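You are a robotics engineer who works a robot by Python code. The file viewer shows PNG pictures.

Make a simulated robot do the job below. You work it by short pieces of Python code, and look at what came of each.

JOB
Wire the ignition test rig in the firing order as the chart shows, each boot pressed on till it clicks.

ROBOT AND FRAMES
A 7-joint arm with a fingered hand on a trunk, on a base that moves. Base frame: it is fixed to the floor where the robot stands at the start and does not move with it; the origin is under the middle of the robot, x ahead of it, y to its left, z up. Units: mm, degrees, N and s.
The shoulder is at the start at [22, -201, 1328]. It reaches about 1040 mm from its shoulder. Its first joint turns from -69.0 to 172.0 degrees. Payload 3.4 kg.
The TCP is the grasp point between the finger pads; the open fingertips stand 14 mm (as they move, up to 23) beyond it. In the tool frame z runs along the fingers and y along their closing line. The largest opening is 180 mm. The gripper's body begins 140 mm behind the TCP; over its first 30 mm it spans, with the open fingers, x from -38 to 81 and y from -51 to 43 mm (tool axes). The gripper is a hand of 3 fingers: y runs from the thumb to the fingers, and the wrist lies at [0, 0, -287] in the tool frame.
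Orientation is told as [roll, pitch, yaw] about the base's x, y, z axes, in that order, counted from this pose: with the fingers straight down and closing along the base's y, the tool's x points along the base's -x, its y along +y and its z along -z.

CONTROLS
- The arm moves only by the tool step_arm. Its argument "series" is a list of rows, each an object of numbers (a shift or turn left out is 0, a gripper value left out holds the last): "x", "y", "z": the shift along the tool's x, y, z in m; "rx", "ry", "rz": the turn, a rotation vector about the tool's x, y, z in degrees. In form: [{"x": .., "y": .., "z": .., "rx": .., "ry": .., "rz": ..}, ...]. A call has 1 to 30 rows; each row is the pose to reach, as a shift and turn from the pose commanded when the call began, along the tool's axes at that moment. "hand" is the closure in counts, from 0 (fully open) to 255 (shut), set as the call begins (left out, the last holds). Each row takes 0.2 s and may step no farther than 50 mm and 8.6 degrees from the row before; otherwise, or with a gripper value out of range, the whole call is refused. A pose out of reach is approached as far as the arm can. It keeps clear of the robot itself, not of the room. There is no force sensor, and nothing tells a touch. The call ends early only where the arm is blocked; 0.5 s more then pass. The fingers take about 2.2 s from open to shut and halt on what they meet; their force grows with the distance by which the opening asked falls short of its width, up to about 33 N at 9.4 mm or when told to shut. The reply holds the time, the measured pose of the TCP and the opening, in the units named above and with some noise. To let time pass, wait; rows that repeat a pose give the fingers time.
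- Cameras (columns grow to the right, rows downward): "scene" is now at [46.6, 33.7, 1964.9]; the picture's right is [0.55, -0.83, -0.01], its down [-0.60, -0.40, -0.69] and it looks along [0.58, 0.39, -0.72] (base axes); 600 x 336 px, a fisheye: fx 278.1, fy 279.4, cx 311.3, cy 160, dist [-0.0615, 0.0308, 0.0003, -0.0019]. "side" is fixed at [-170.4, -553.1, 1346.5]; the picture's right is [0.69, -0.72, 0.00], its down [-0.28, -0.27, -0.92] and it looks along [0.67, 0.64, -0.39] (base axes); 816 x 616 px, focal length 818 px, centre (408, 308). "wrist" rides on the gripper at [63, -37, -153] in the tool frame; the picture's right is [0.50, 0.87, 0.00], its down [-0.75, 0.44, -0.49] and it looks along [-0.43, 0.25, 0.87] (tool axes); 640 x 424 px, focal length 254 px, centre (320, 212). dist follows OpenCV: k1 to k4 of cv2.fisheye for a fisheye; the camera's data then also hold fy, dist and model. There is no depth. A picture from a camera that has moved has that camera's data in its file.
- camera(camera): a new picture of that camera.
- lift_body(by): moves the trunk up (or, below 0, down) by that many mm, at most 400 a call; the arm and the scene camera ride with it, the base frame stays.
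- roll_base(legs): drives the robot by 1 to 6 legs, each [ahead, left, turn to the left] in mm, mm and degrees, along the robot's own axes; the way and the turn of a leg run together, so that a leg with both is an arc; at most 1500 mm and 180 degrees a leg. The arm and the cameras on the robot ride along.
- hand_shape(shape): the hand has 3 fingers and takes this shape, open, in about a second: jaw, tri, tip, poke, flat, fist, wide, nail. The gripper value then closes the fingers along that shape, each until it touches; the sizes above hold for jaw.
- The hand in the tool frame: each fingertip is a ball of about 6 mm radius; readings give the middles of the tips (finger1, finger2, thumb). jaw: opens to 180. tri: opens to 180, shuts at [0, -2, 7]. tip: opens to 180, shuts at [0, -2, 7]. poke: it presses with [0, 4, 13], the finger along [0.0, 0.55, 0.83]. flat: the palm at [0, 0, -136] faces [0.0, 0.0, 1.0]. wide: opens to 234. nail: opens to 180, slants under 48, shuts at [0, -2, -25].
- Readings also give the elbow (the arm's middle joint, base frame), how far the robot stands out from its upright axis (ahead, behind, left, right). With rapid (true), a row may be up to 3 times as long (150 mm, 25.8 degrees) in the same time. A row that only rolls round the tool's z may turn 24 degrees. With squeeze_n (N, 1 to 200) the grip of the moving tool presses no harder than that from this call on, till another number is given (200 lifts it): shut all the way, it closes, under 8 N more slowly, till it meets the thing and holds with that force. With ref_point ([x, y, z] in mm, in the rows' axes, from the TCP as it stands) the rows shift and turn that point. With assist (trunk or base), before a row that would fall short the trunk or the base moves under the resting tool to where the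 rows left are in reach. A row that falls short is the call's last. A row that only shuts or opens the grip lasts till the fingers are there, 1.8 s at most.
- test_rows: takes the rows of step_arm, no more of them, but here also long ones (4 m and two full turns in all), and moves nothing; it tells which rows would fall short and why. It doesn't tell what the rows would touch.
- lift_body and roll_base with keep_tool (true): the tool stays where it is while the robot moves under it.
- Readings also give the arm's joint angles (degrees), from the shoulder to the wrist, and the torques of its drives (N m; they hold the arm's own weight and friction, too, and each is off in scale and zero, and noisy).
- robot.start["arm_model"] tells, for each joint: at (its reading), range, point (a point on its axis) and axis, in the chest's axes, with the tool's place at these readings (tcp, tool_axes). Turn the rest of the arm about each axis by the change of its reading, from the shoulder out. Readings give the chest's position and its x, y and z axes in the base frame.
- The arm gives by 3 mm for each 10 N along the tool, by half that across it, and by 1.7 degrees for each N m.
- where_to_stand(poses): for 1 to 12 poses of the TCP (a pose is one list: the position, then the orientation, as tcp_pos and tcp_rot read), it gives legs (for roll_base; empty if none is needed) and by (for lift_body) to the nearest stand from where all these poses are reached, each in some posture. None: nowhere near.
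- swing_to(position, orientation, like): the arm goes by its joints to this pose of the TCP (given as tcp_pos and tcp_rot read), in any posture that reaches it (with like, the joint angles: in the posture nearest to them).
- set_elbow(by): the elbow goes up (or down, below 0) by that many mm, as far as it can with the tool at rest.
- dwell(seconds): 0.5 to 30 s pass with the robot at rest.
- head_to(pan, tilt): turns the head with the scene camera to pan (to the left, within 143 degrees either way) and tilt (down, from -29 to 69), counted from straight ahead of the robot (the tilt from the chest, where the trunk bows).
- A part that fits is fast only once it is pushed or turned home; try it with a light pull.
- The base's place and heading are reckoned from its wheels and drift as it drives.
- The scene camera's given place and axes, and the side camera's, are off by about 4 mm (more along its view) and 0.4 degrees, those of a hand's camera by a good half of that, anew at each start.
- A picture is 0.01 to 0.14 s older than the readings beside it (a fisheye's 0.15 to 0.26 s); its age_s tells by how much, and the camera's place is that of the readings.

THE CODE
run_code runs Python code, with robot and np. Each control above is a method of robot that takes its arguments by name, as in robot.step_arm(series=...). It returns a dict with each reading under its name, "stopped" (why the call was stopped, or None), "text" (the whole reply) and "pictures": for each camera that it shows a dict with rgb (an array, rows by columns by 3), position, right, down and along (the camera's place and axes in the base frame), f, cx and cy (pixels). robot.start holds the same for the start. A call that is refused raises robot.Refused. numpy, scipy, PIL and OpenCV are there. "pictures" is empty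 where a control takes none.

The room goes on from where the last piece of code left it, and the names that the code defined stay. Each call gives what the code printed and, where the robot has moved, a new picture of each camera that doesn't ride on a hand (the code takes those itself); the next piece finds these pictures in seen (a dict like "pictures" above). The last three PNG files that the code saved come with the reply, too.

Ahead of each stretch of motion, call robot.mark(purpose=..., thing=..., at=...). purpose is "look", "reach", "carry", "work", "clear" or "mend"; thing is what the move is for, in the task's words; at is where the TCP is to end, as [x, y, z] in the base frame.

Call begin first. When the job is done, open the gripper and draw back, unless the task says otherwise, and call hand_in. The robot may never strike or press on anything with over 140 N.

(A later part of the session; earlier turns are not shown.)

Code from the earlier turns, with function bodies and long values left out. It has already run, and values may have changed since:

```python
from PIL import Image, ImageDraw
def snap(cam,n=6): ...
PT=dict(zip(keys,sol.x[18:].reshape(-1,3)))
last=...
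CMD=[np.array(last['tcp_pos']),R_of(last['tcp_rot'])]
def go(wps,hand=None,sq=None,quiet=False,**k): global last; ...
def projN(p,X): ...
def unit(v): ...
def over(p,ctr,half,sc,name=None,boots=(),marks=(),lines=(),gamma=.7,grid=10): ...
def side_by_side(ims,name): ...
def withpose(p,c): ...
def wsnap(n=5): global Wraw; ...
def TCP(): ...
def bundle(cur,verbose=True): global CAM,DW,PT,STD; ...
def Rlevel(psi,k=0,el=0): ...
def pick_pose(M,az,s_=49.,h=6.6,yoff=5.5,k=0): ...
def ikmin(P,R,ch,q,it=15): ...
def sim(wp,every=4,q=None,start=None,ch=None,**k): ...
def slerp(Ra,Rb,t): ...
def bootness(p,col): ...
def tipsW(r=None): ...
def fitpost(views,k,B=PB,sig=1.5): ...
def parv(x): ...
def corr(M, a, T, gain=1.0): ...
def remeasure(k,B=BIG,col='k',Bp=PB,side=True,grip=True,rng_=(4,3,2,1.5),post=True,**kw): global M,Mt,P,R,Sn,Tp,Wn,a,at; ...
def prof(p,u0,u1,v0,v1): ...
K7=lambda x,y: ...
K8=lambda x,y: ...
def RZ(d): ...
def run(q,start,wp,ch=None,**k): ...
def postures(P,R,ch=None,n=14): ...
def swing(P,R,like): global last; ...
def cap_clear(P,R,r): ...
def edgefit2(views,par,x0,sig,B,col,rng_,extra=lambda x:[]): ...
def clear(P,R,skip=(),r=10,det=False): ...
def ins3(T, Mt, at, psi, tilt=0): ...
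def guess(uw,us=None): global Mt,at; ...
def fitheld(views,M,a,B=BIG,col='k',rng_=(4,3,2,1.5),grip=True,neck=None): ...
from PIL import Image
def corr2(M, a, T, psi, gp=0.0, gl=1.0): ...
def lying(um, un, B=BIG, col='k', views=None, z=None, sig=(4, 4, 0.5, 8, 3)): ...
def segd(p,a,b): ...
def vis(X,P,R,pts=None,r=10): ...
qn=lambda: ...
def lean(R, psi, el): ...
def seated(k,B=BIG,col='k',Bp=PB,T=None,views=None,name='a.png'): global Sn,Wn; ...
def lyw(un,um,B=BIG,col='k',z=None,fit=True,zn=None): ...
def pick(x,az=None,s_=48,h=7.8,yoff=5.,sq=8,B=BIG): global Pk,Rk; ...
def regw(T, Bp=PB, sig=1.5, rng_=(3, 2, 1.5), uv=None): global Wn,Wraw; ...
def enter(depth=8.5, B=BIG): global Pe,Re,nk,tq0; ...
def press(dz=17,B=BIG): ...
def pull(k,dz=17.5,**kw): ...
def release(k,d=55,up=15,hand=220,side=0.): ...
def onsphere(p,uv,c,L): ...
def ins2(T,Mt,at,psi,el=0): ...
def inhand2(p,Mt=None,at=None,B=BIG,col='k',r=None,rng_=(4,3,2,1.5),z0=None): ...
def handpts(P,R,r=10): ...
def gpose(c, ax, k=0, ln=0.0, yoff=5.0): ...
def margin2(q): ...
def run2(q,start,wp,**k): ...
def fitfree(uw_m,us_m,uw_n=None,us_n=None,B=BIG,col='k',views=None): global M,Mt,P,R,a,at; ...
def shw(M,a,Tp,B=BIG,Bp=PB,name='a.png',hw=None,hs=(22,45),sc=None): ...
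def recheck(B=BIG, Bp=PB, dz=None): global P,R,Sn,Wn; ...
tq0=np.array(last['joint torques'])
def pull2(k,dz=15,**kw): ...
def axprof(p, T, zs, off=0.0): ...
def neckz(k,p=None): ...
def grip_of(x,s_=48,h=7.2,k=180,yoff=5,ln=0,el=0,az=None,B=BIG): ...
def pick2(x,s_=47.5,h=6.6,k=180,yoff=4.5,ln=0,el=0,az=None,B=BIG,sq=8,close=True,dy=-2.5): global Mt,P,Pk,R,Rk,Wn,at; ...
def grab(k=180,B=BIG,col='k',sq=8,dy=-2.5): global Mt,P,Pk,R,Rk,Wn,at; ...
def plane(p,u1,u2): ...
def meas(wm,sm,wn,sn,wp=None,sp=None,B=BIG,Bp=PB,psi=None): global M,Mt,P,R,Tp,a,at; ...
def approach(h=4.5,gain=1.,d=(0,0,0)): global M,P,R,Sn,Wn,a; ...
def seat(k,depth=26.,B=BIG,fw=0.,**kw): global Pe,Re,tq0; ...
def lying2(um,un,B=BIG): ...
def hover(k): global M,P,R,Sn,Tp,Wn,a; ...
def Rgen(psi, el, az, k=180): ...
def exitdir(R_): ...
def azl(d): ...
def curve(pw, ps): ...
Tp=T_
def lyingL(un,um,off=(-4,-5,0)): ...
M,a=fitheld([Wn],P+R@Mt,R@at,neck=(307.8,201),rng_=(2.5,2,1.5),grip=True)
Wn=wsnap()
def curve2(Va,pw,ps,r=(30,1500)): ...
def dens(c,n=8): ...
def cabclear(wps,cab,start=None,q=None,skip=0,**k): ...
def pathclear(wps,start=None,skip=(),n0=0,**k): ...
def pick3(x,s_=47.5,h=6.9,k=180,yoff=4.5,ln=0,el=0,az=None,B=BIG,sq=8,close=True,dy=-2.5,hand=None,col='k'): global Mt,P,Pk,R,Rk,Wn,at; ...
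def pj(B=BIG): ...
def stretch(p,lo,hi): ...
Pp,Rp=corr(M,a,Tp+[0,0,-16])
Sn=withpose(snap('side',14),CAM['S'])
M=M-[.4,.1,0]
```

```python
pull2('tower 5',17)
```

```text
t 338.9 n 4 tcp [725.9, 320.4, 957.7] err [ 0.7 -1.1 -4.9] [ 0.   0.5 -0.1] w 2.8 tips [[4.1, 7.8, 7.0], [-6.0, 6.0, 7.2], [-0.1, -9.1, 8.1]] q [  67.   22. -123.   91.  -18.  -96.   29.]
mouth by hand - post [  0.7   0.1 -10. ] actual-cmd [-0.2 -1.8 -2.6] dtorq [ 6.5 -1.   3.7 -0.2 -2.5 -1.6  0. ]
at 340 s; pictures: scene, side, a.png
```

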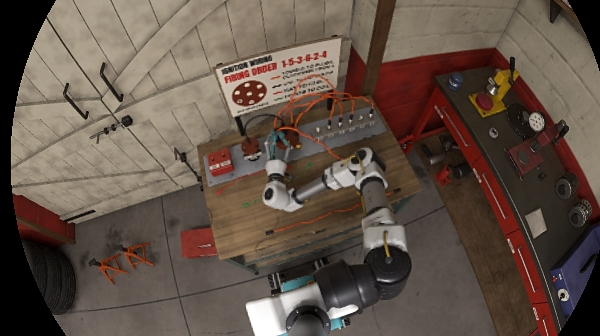

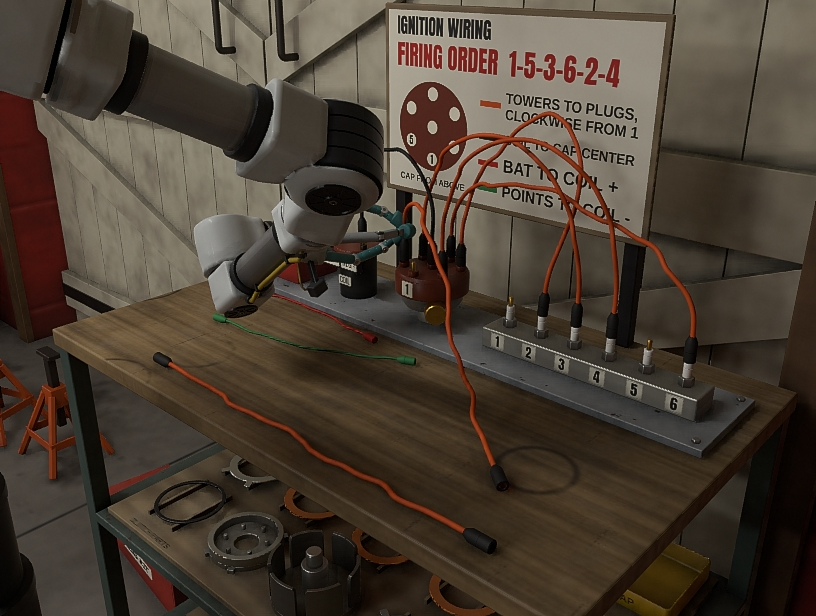

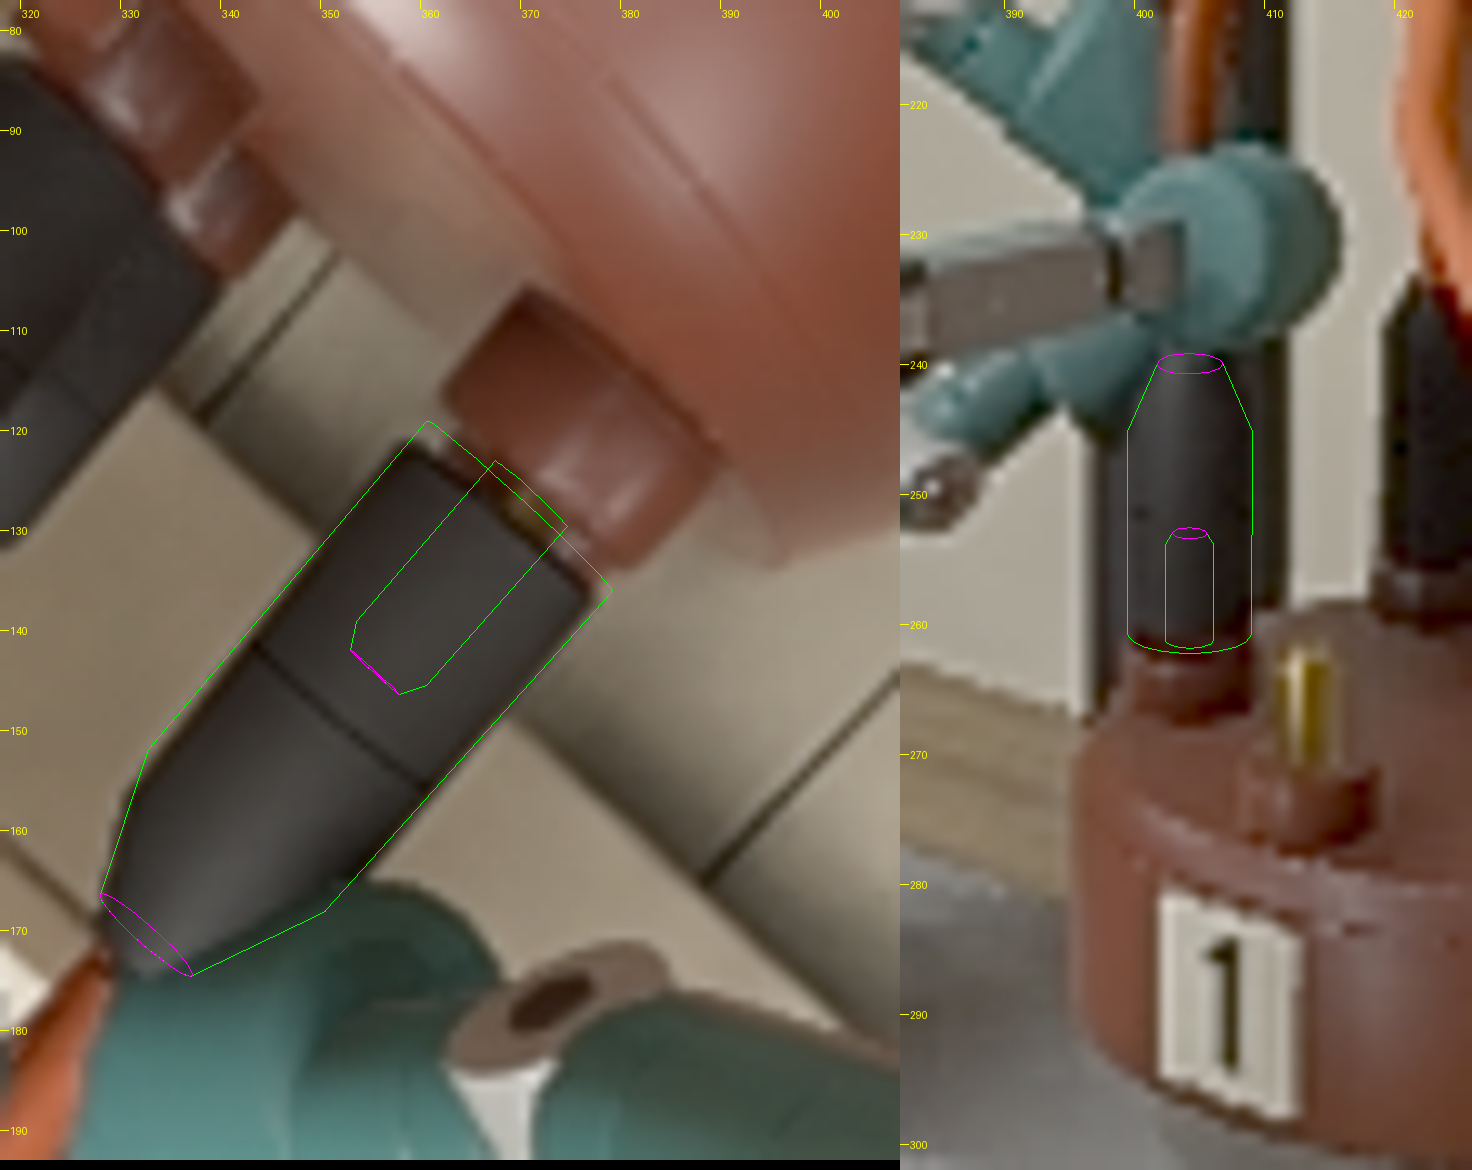

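```python
robot.mark(purpose='work',thing='press the boot home again on tower 5',at=(CMD[0]+[0,0,-11]).round().tolist())
go([(CMD[0]+[0,0,-10],CMD[1]),(CMD[0]+[0,0,-19.5],CMD[1])],v=4,nmin=5);recheck(dz=-13.5)
```

```text
t 341.2 n 6 tcp [726.4, 321.8, 951.1] err [1.2 0.3 8. ] [-0.  -0.9  0. ] w 2.8 tips [[3.9, 6.3, 6.6], [-6.0, 6.0, 7.2], [0.1, -9.8, 7.9]] q [  66.   21. -123.   88.  -20.  -95.   30.]
mouth by hand - post [  4.    1.4 -18.9] actual-cmd [ 2.1 -0.5  7.9] dtorq [-9.3  0.8 -4.4  0.7  2.8  3.2  0.1]
at 341 s; pictures: scene, side, a.png
```

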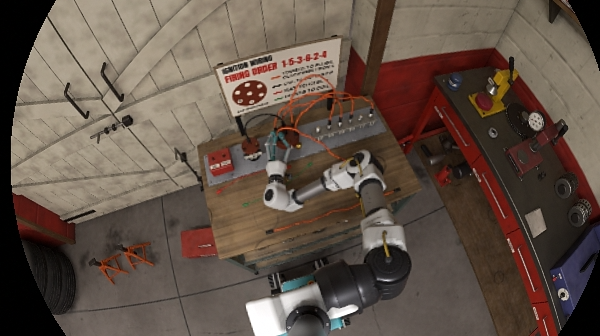

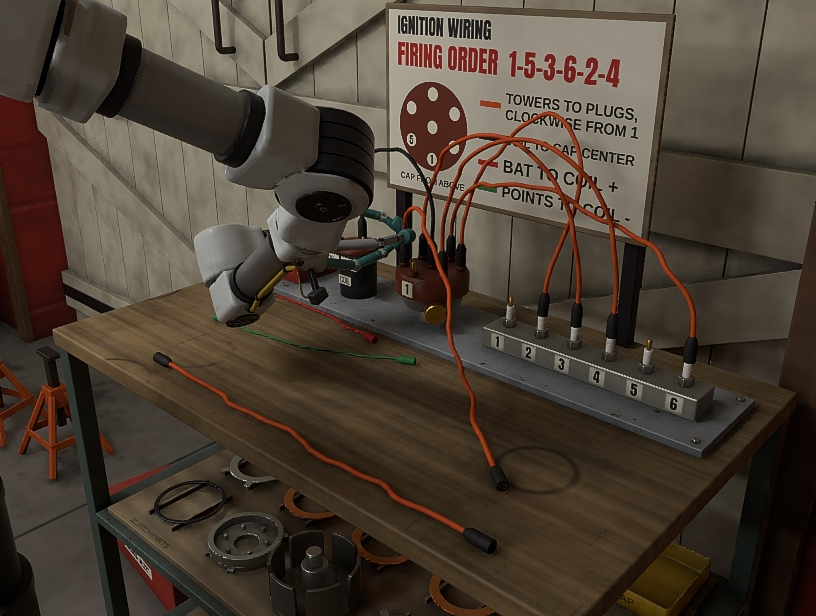

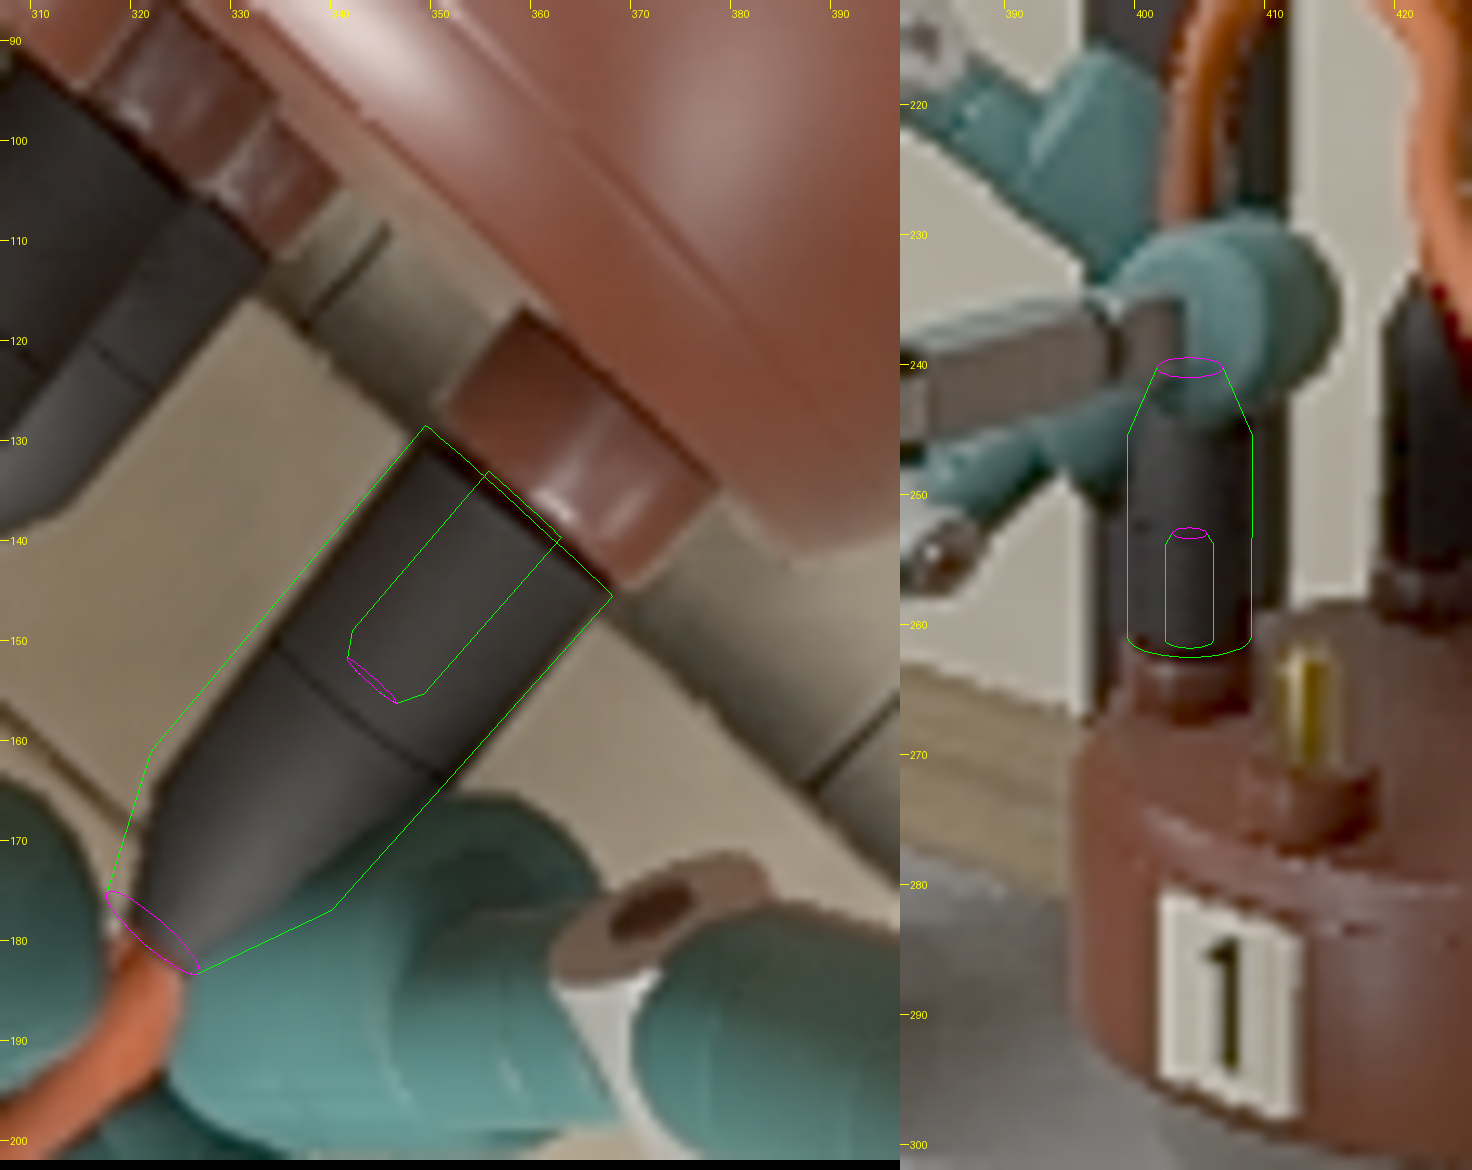

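```python
Wn=wsnap(16);print(Wn['position'])
a1=over(Wn,(360,135),(24,24),20,gamma=.55);a2=over(Wn,(320,102),(24,24),20,gamma=.55)
side_by_side([a1,a2],'a.png')
def rect(p,k,hw=14,z0=-26,z1=26,sc=16):
    # picture resampled on the upright plane through the post's axis that faces the camera
    T=PT[k] if isinstance(k,str) else k
    f=unit((T-p['position'])*[1,1,0]);r=np.array([f[1],-f[0],0])
    us=np.arange(-hw,hw,1/sc);zs=np.arange(z1,z0,-1/sc)
    X=T+us[None,:,None]*r+zs[:,None,None]*np.array([0,0,1.])
    u=projN(p,X.reshape(-1,3)).reshape(len(zs),len(us),2).astype(np.float32)-.5
    import cv2 as _cv
    im=_cv.remap((255*(p['rgb']/255.)**.55).astype(np.uint8),u[...,0],u[...,1],_cv.INTER_CUBIC);im=Image.fromarray(im);d=ImageDraw.Draw(im)
    for z in range(z0+1,z1,1):
        y=(z1-z)*sc;d.line([(0,y),(10 if z%5==0 else 4,y)],fill='yellow')
        if z%5==0:d.text((12,y-5),str(z),fill='yellow')
    return im
side_by_side([rect(Wn,k) for k in ('t5','tc','t6','t4')],'b.png')
```

```text
[567.6 313.6 905.5]
at 341 s; pictures: a.png, b.png
```

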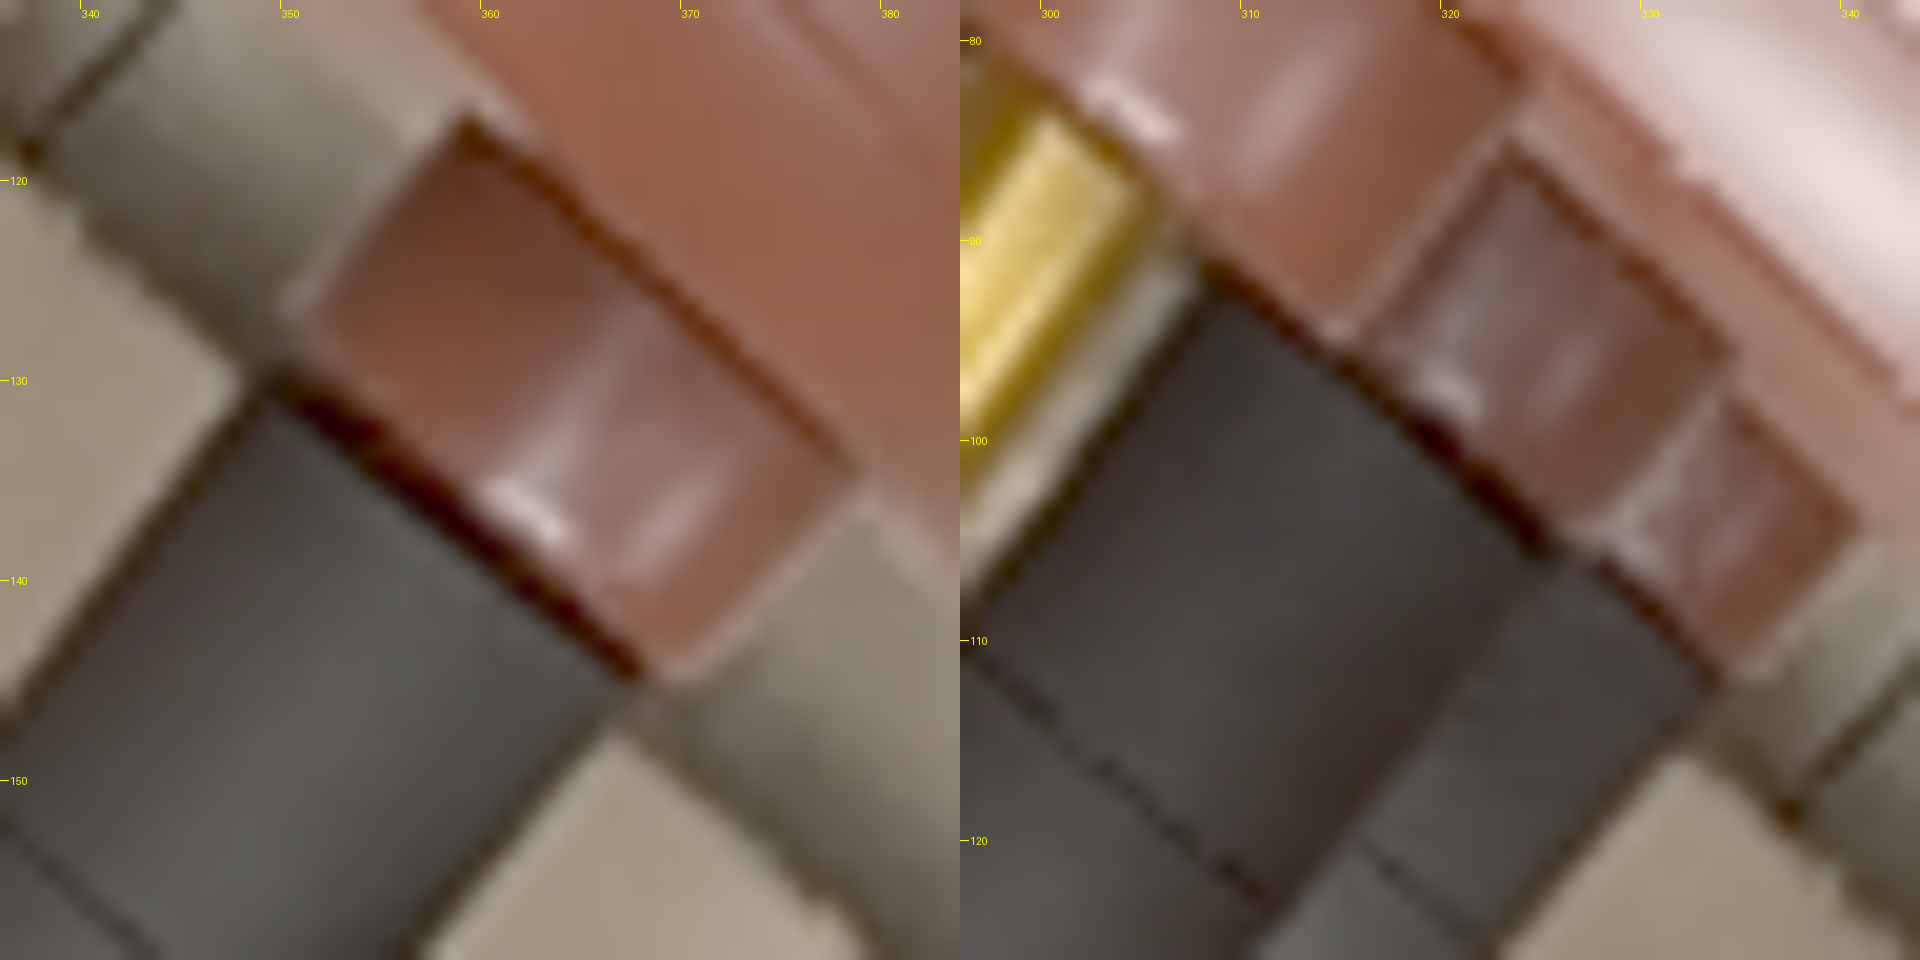

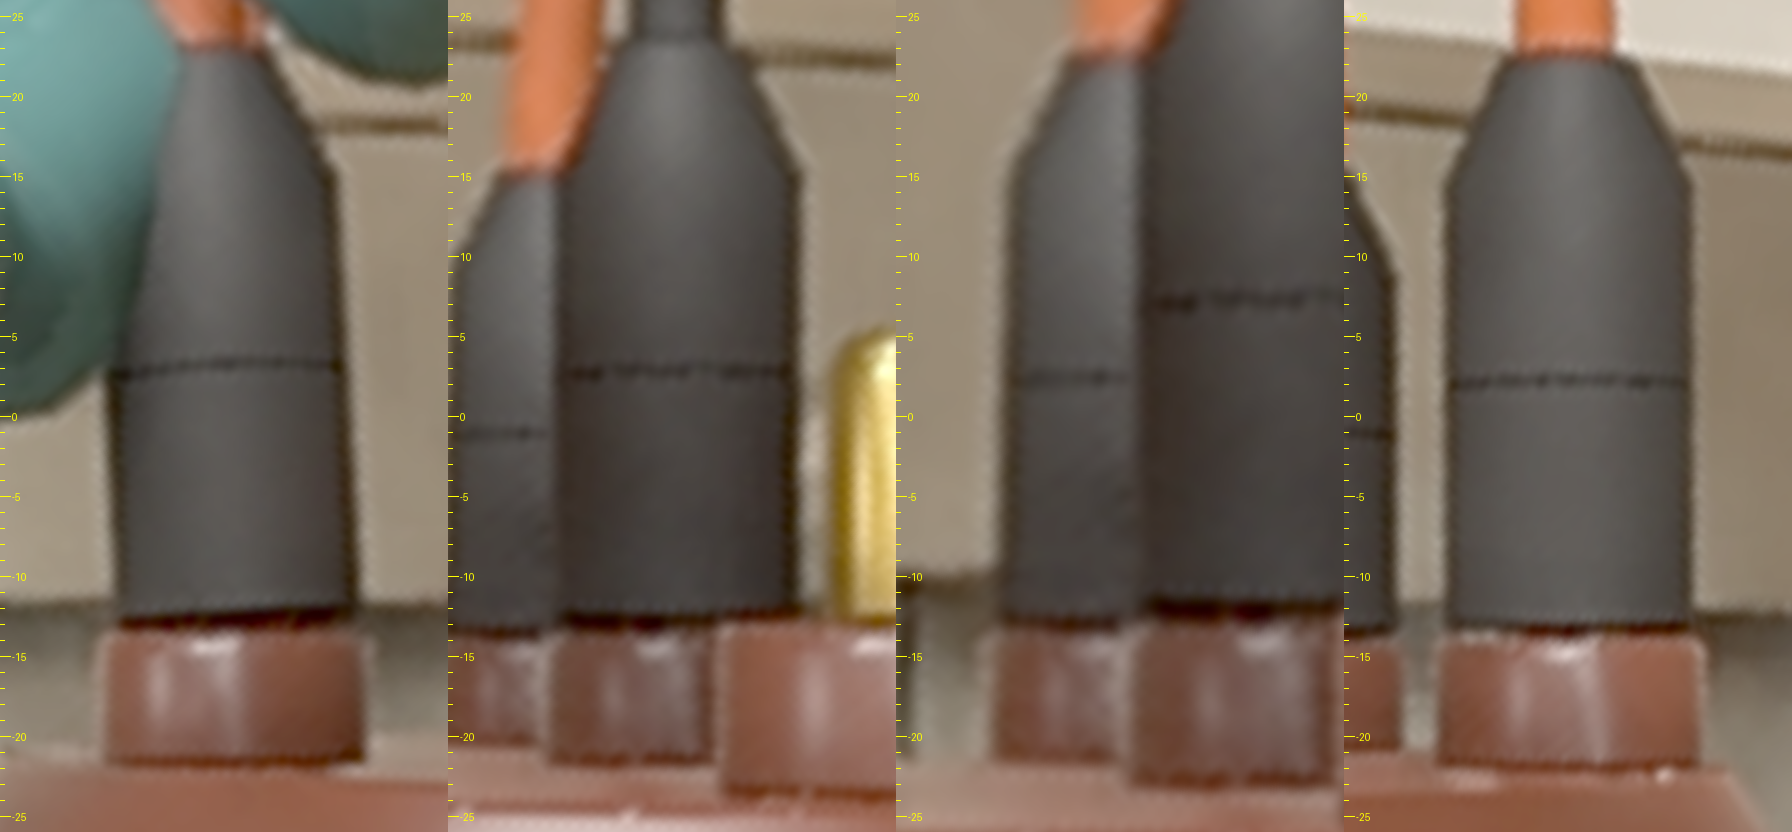

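```python
go([(CMD[0]+[-1,-2,-.5],CMD[1]),(CMD[0]+[-1.2,-2.3,-2.5],CMD[1])],v=2,nmin=4)
Wn=wsnap(12);P,R=TCP();print(P-CMD[0],np.array(last['joint torques'])-tq0)
side_by_side([rect(Wn,k) for k in ('t5','tc','t6','t4')],'b.png')
```

```text
t 342.4 n 4 tcp [725.6, 319.7, 950.1] err [1.6 0.5 9.5] [-0.  -0.9  0. ] w 2.8 tips [[3.0, 5.6, 6.7], [-6.8, 3.4, 7.2], [0.1, -9.8, 7.9]] q [  66.   21. -123.   88.  -20.  -95.   30.]
[1.7 0.1 8.9] [-10.8   1.4  -5.    0.4   3.1   3.2   0.1]
at 343 s; pictures: scene, side, b.png
```

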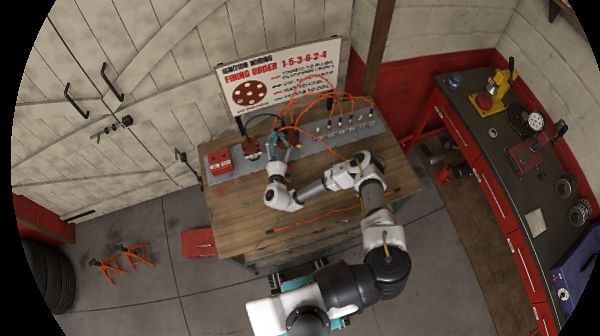

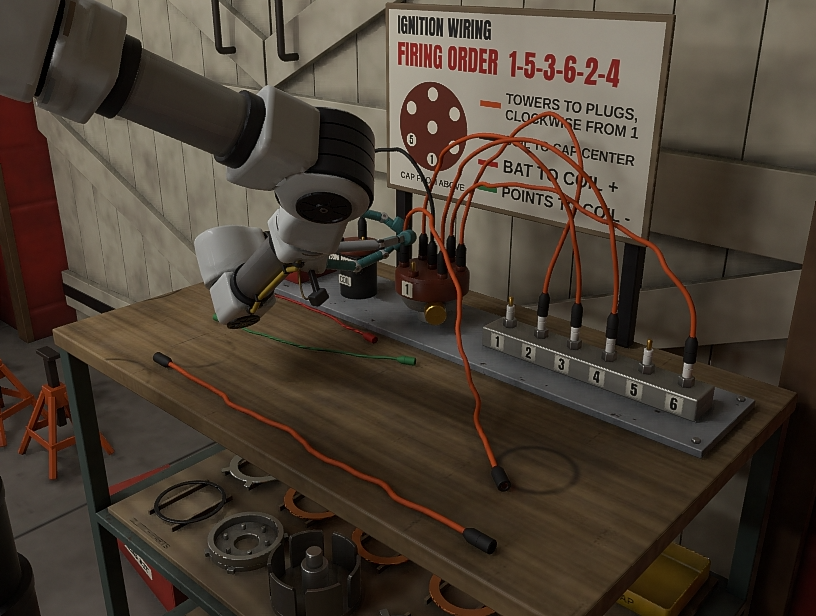

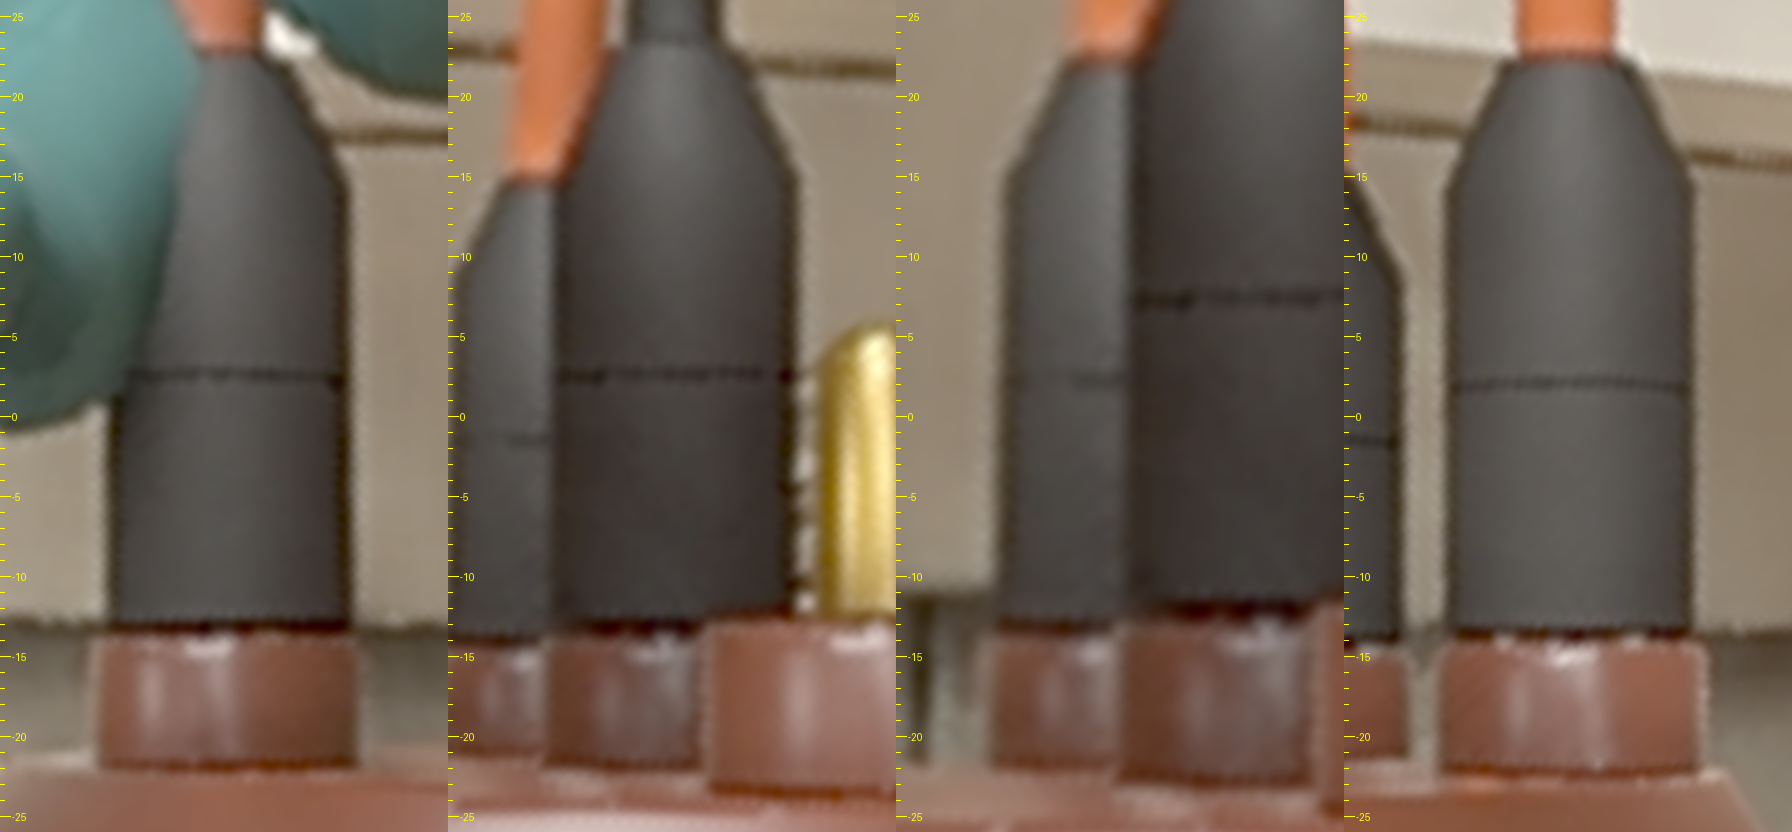

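```python
robot.mark(purpose='work',thing='light pull on the boot at tower 5',at=(CMD[0]+[0,1,21]).round().tolist())
go([(CMD[0]+[.5,1.2,20.8],CMD[1])],v=6,nmin=3)
Wn=wsnap(12);P,R=TCP();print(P-CMD[0],np.array(last['joint torques'])-tq0)
side_by_side([rect(Wn,k) for k in ('t5','tc','t6','t4')],'b.png')
```

```text
t 344.1 n 5 tcp [724.6, 318.4, 957.5] err [ 0.1 -2.  -3.9] [0.  0.4 0. ] w 2.1 tips [[3.2, 6.7, 6.6], [-6.8, 3.4, 7.2], [0.1, -9.4, 8.9]] q [  67.   22. -123.   91.  -19.  -96.   29.]
[-0.3 -1.  -2.6] [ 6.6  0.6  3.5 -0.  -2.6 -1.8 -0. ]
at 344 s; pictures: scene, side, b.png
```

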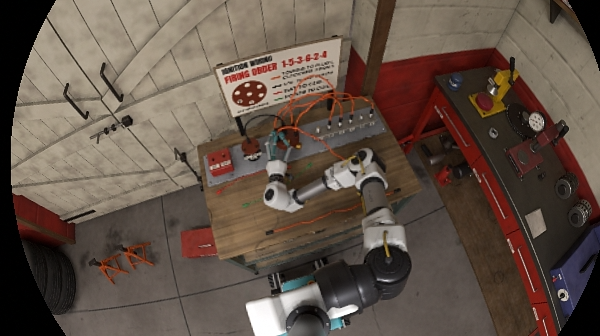

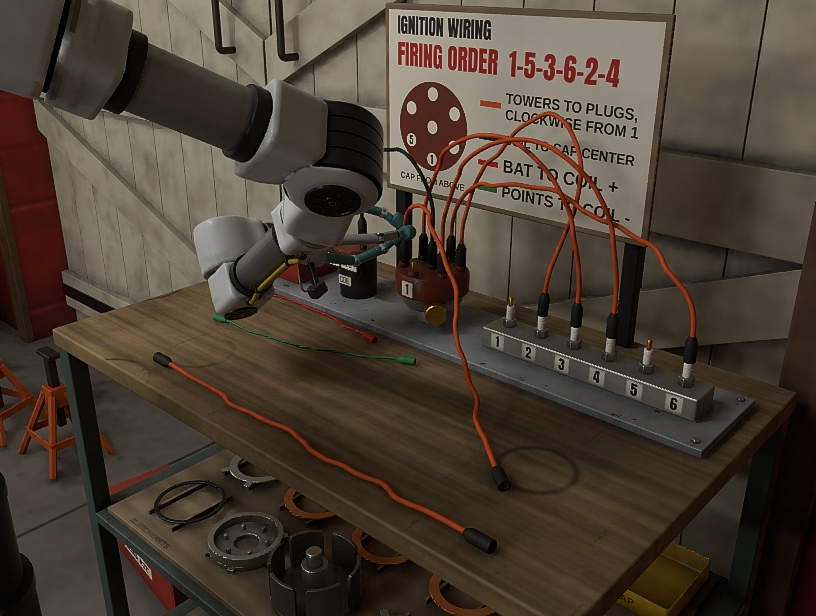

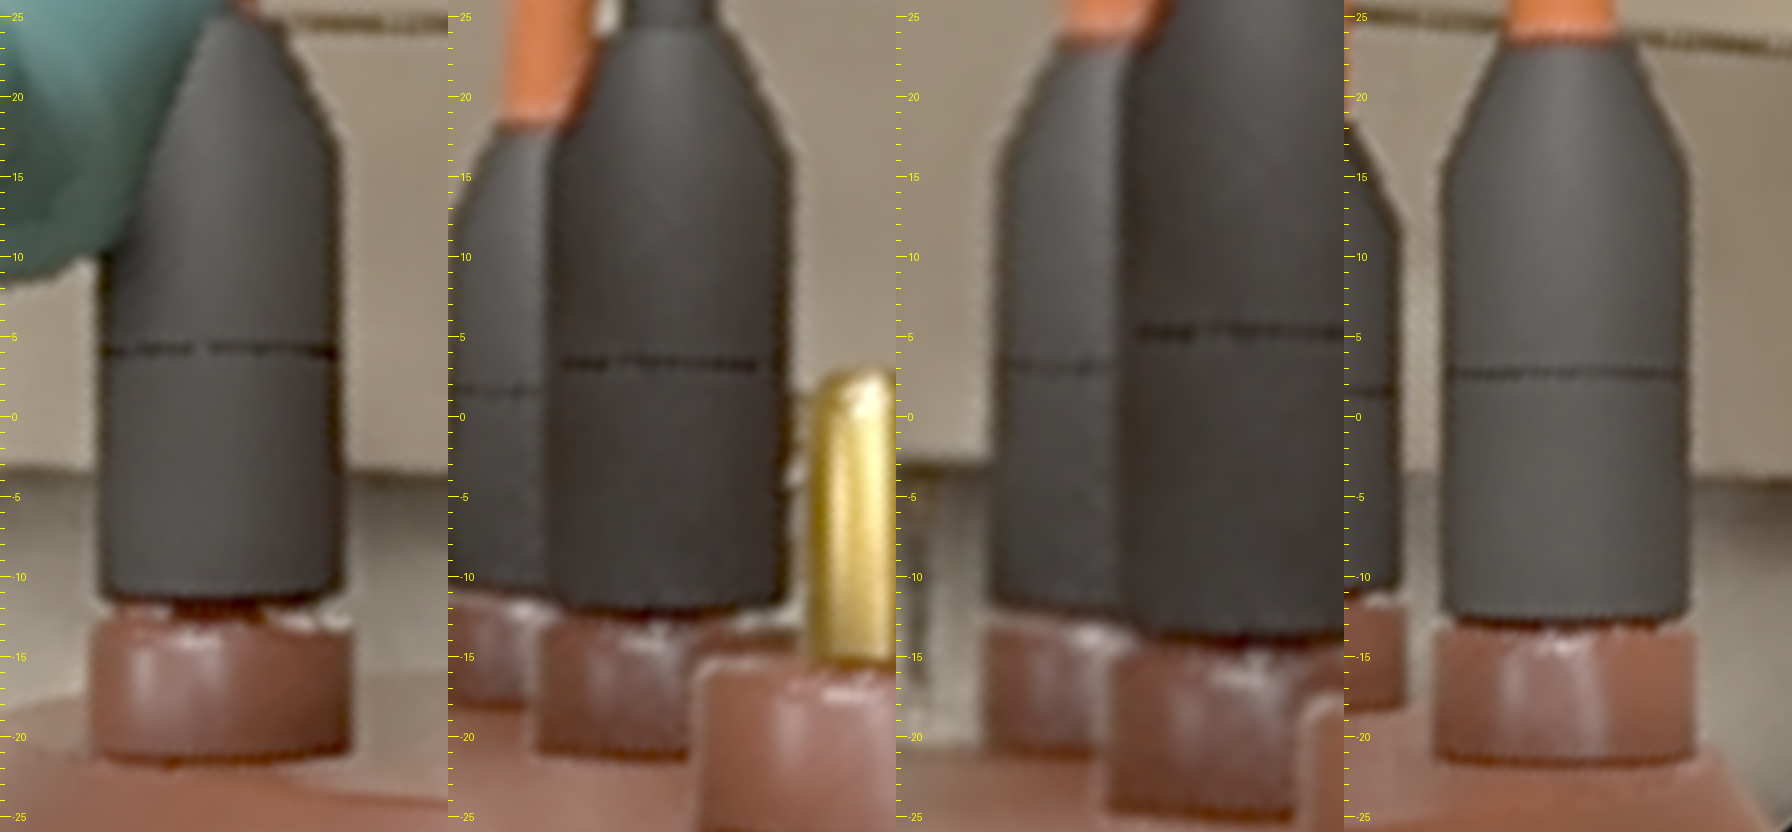

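```python
go([(CMD[0]+[0,0,-3.5],CMD[1])],nmin=2)
Wn=wsnap(12);P,R=TCP();print(P-CMD[0],np.array(last['joint torques'])-tq0)
side_by_side([rect(Wn,k) for k in ('t5','tc','t6','t4')],'b.png')
```

```text
t 344.9 n 2 tcp [724.7, 318.6, 957.3] err [ 0.2 -1.8 -0.6] [ 0.  0. -0.] w 2.1 tips [[3.2, 6.7, 6.6], [-6.8, 3.4, 7.2], [0.1, -9.4, 8.9]] q [  66.   22. -123.   90.  -19.  -96.   29.]
[-0.4 -2.3 -0.1] [ 2.1 -0.3  2.1 -0.1 -1.5 -0.6  0.1]
at 345 s; pictures: scene, side, b.png
```

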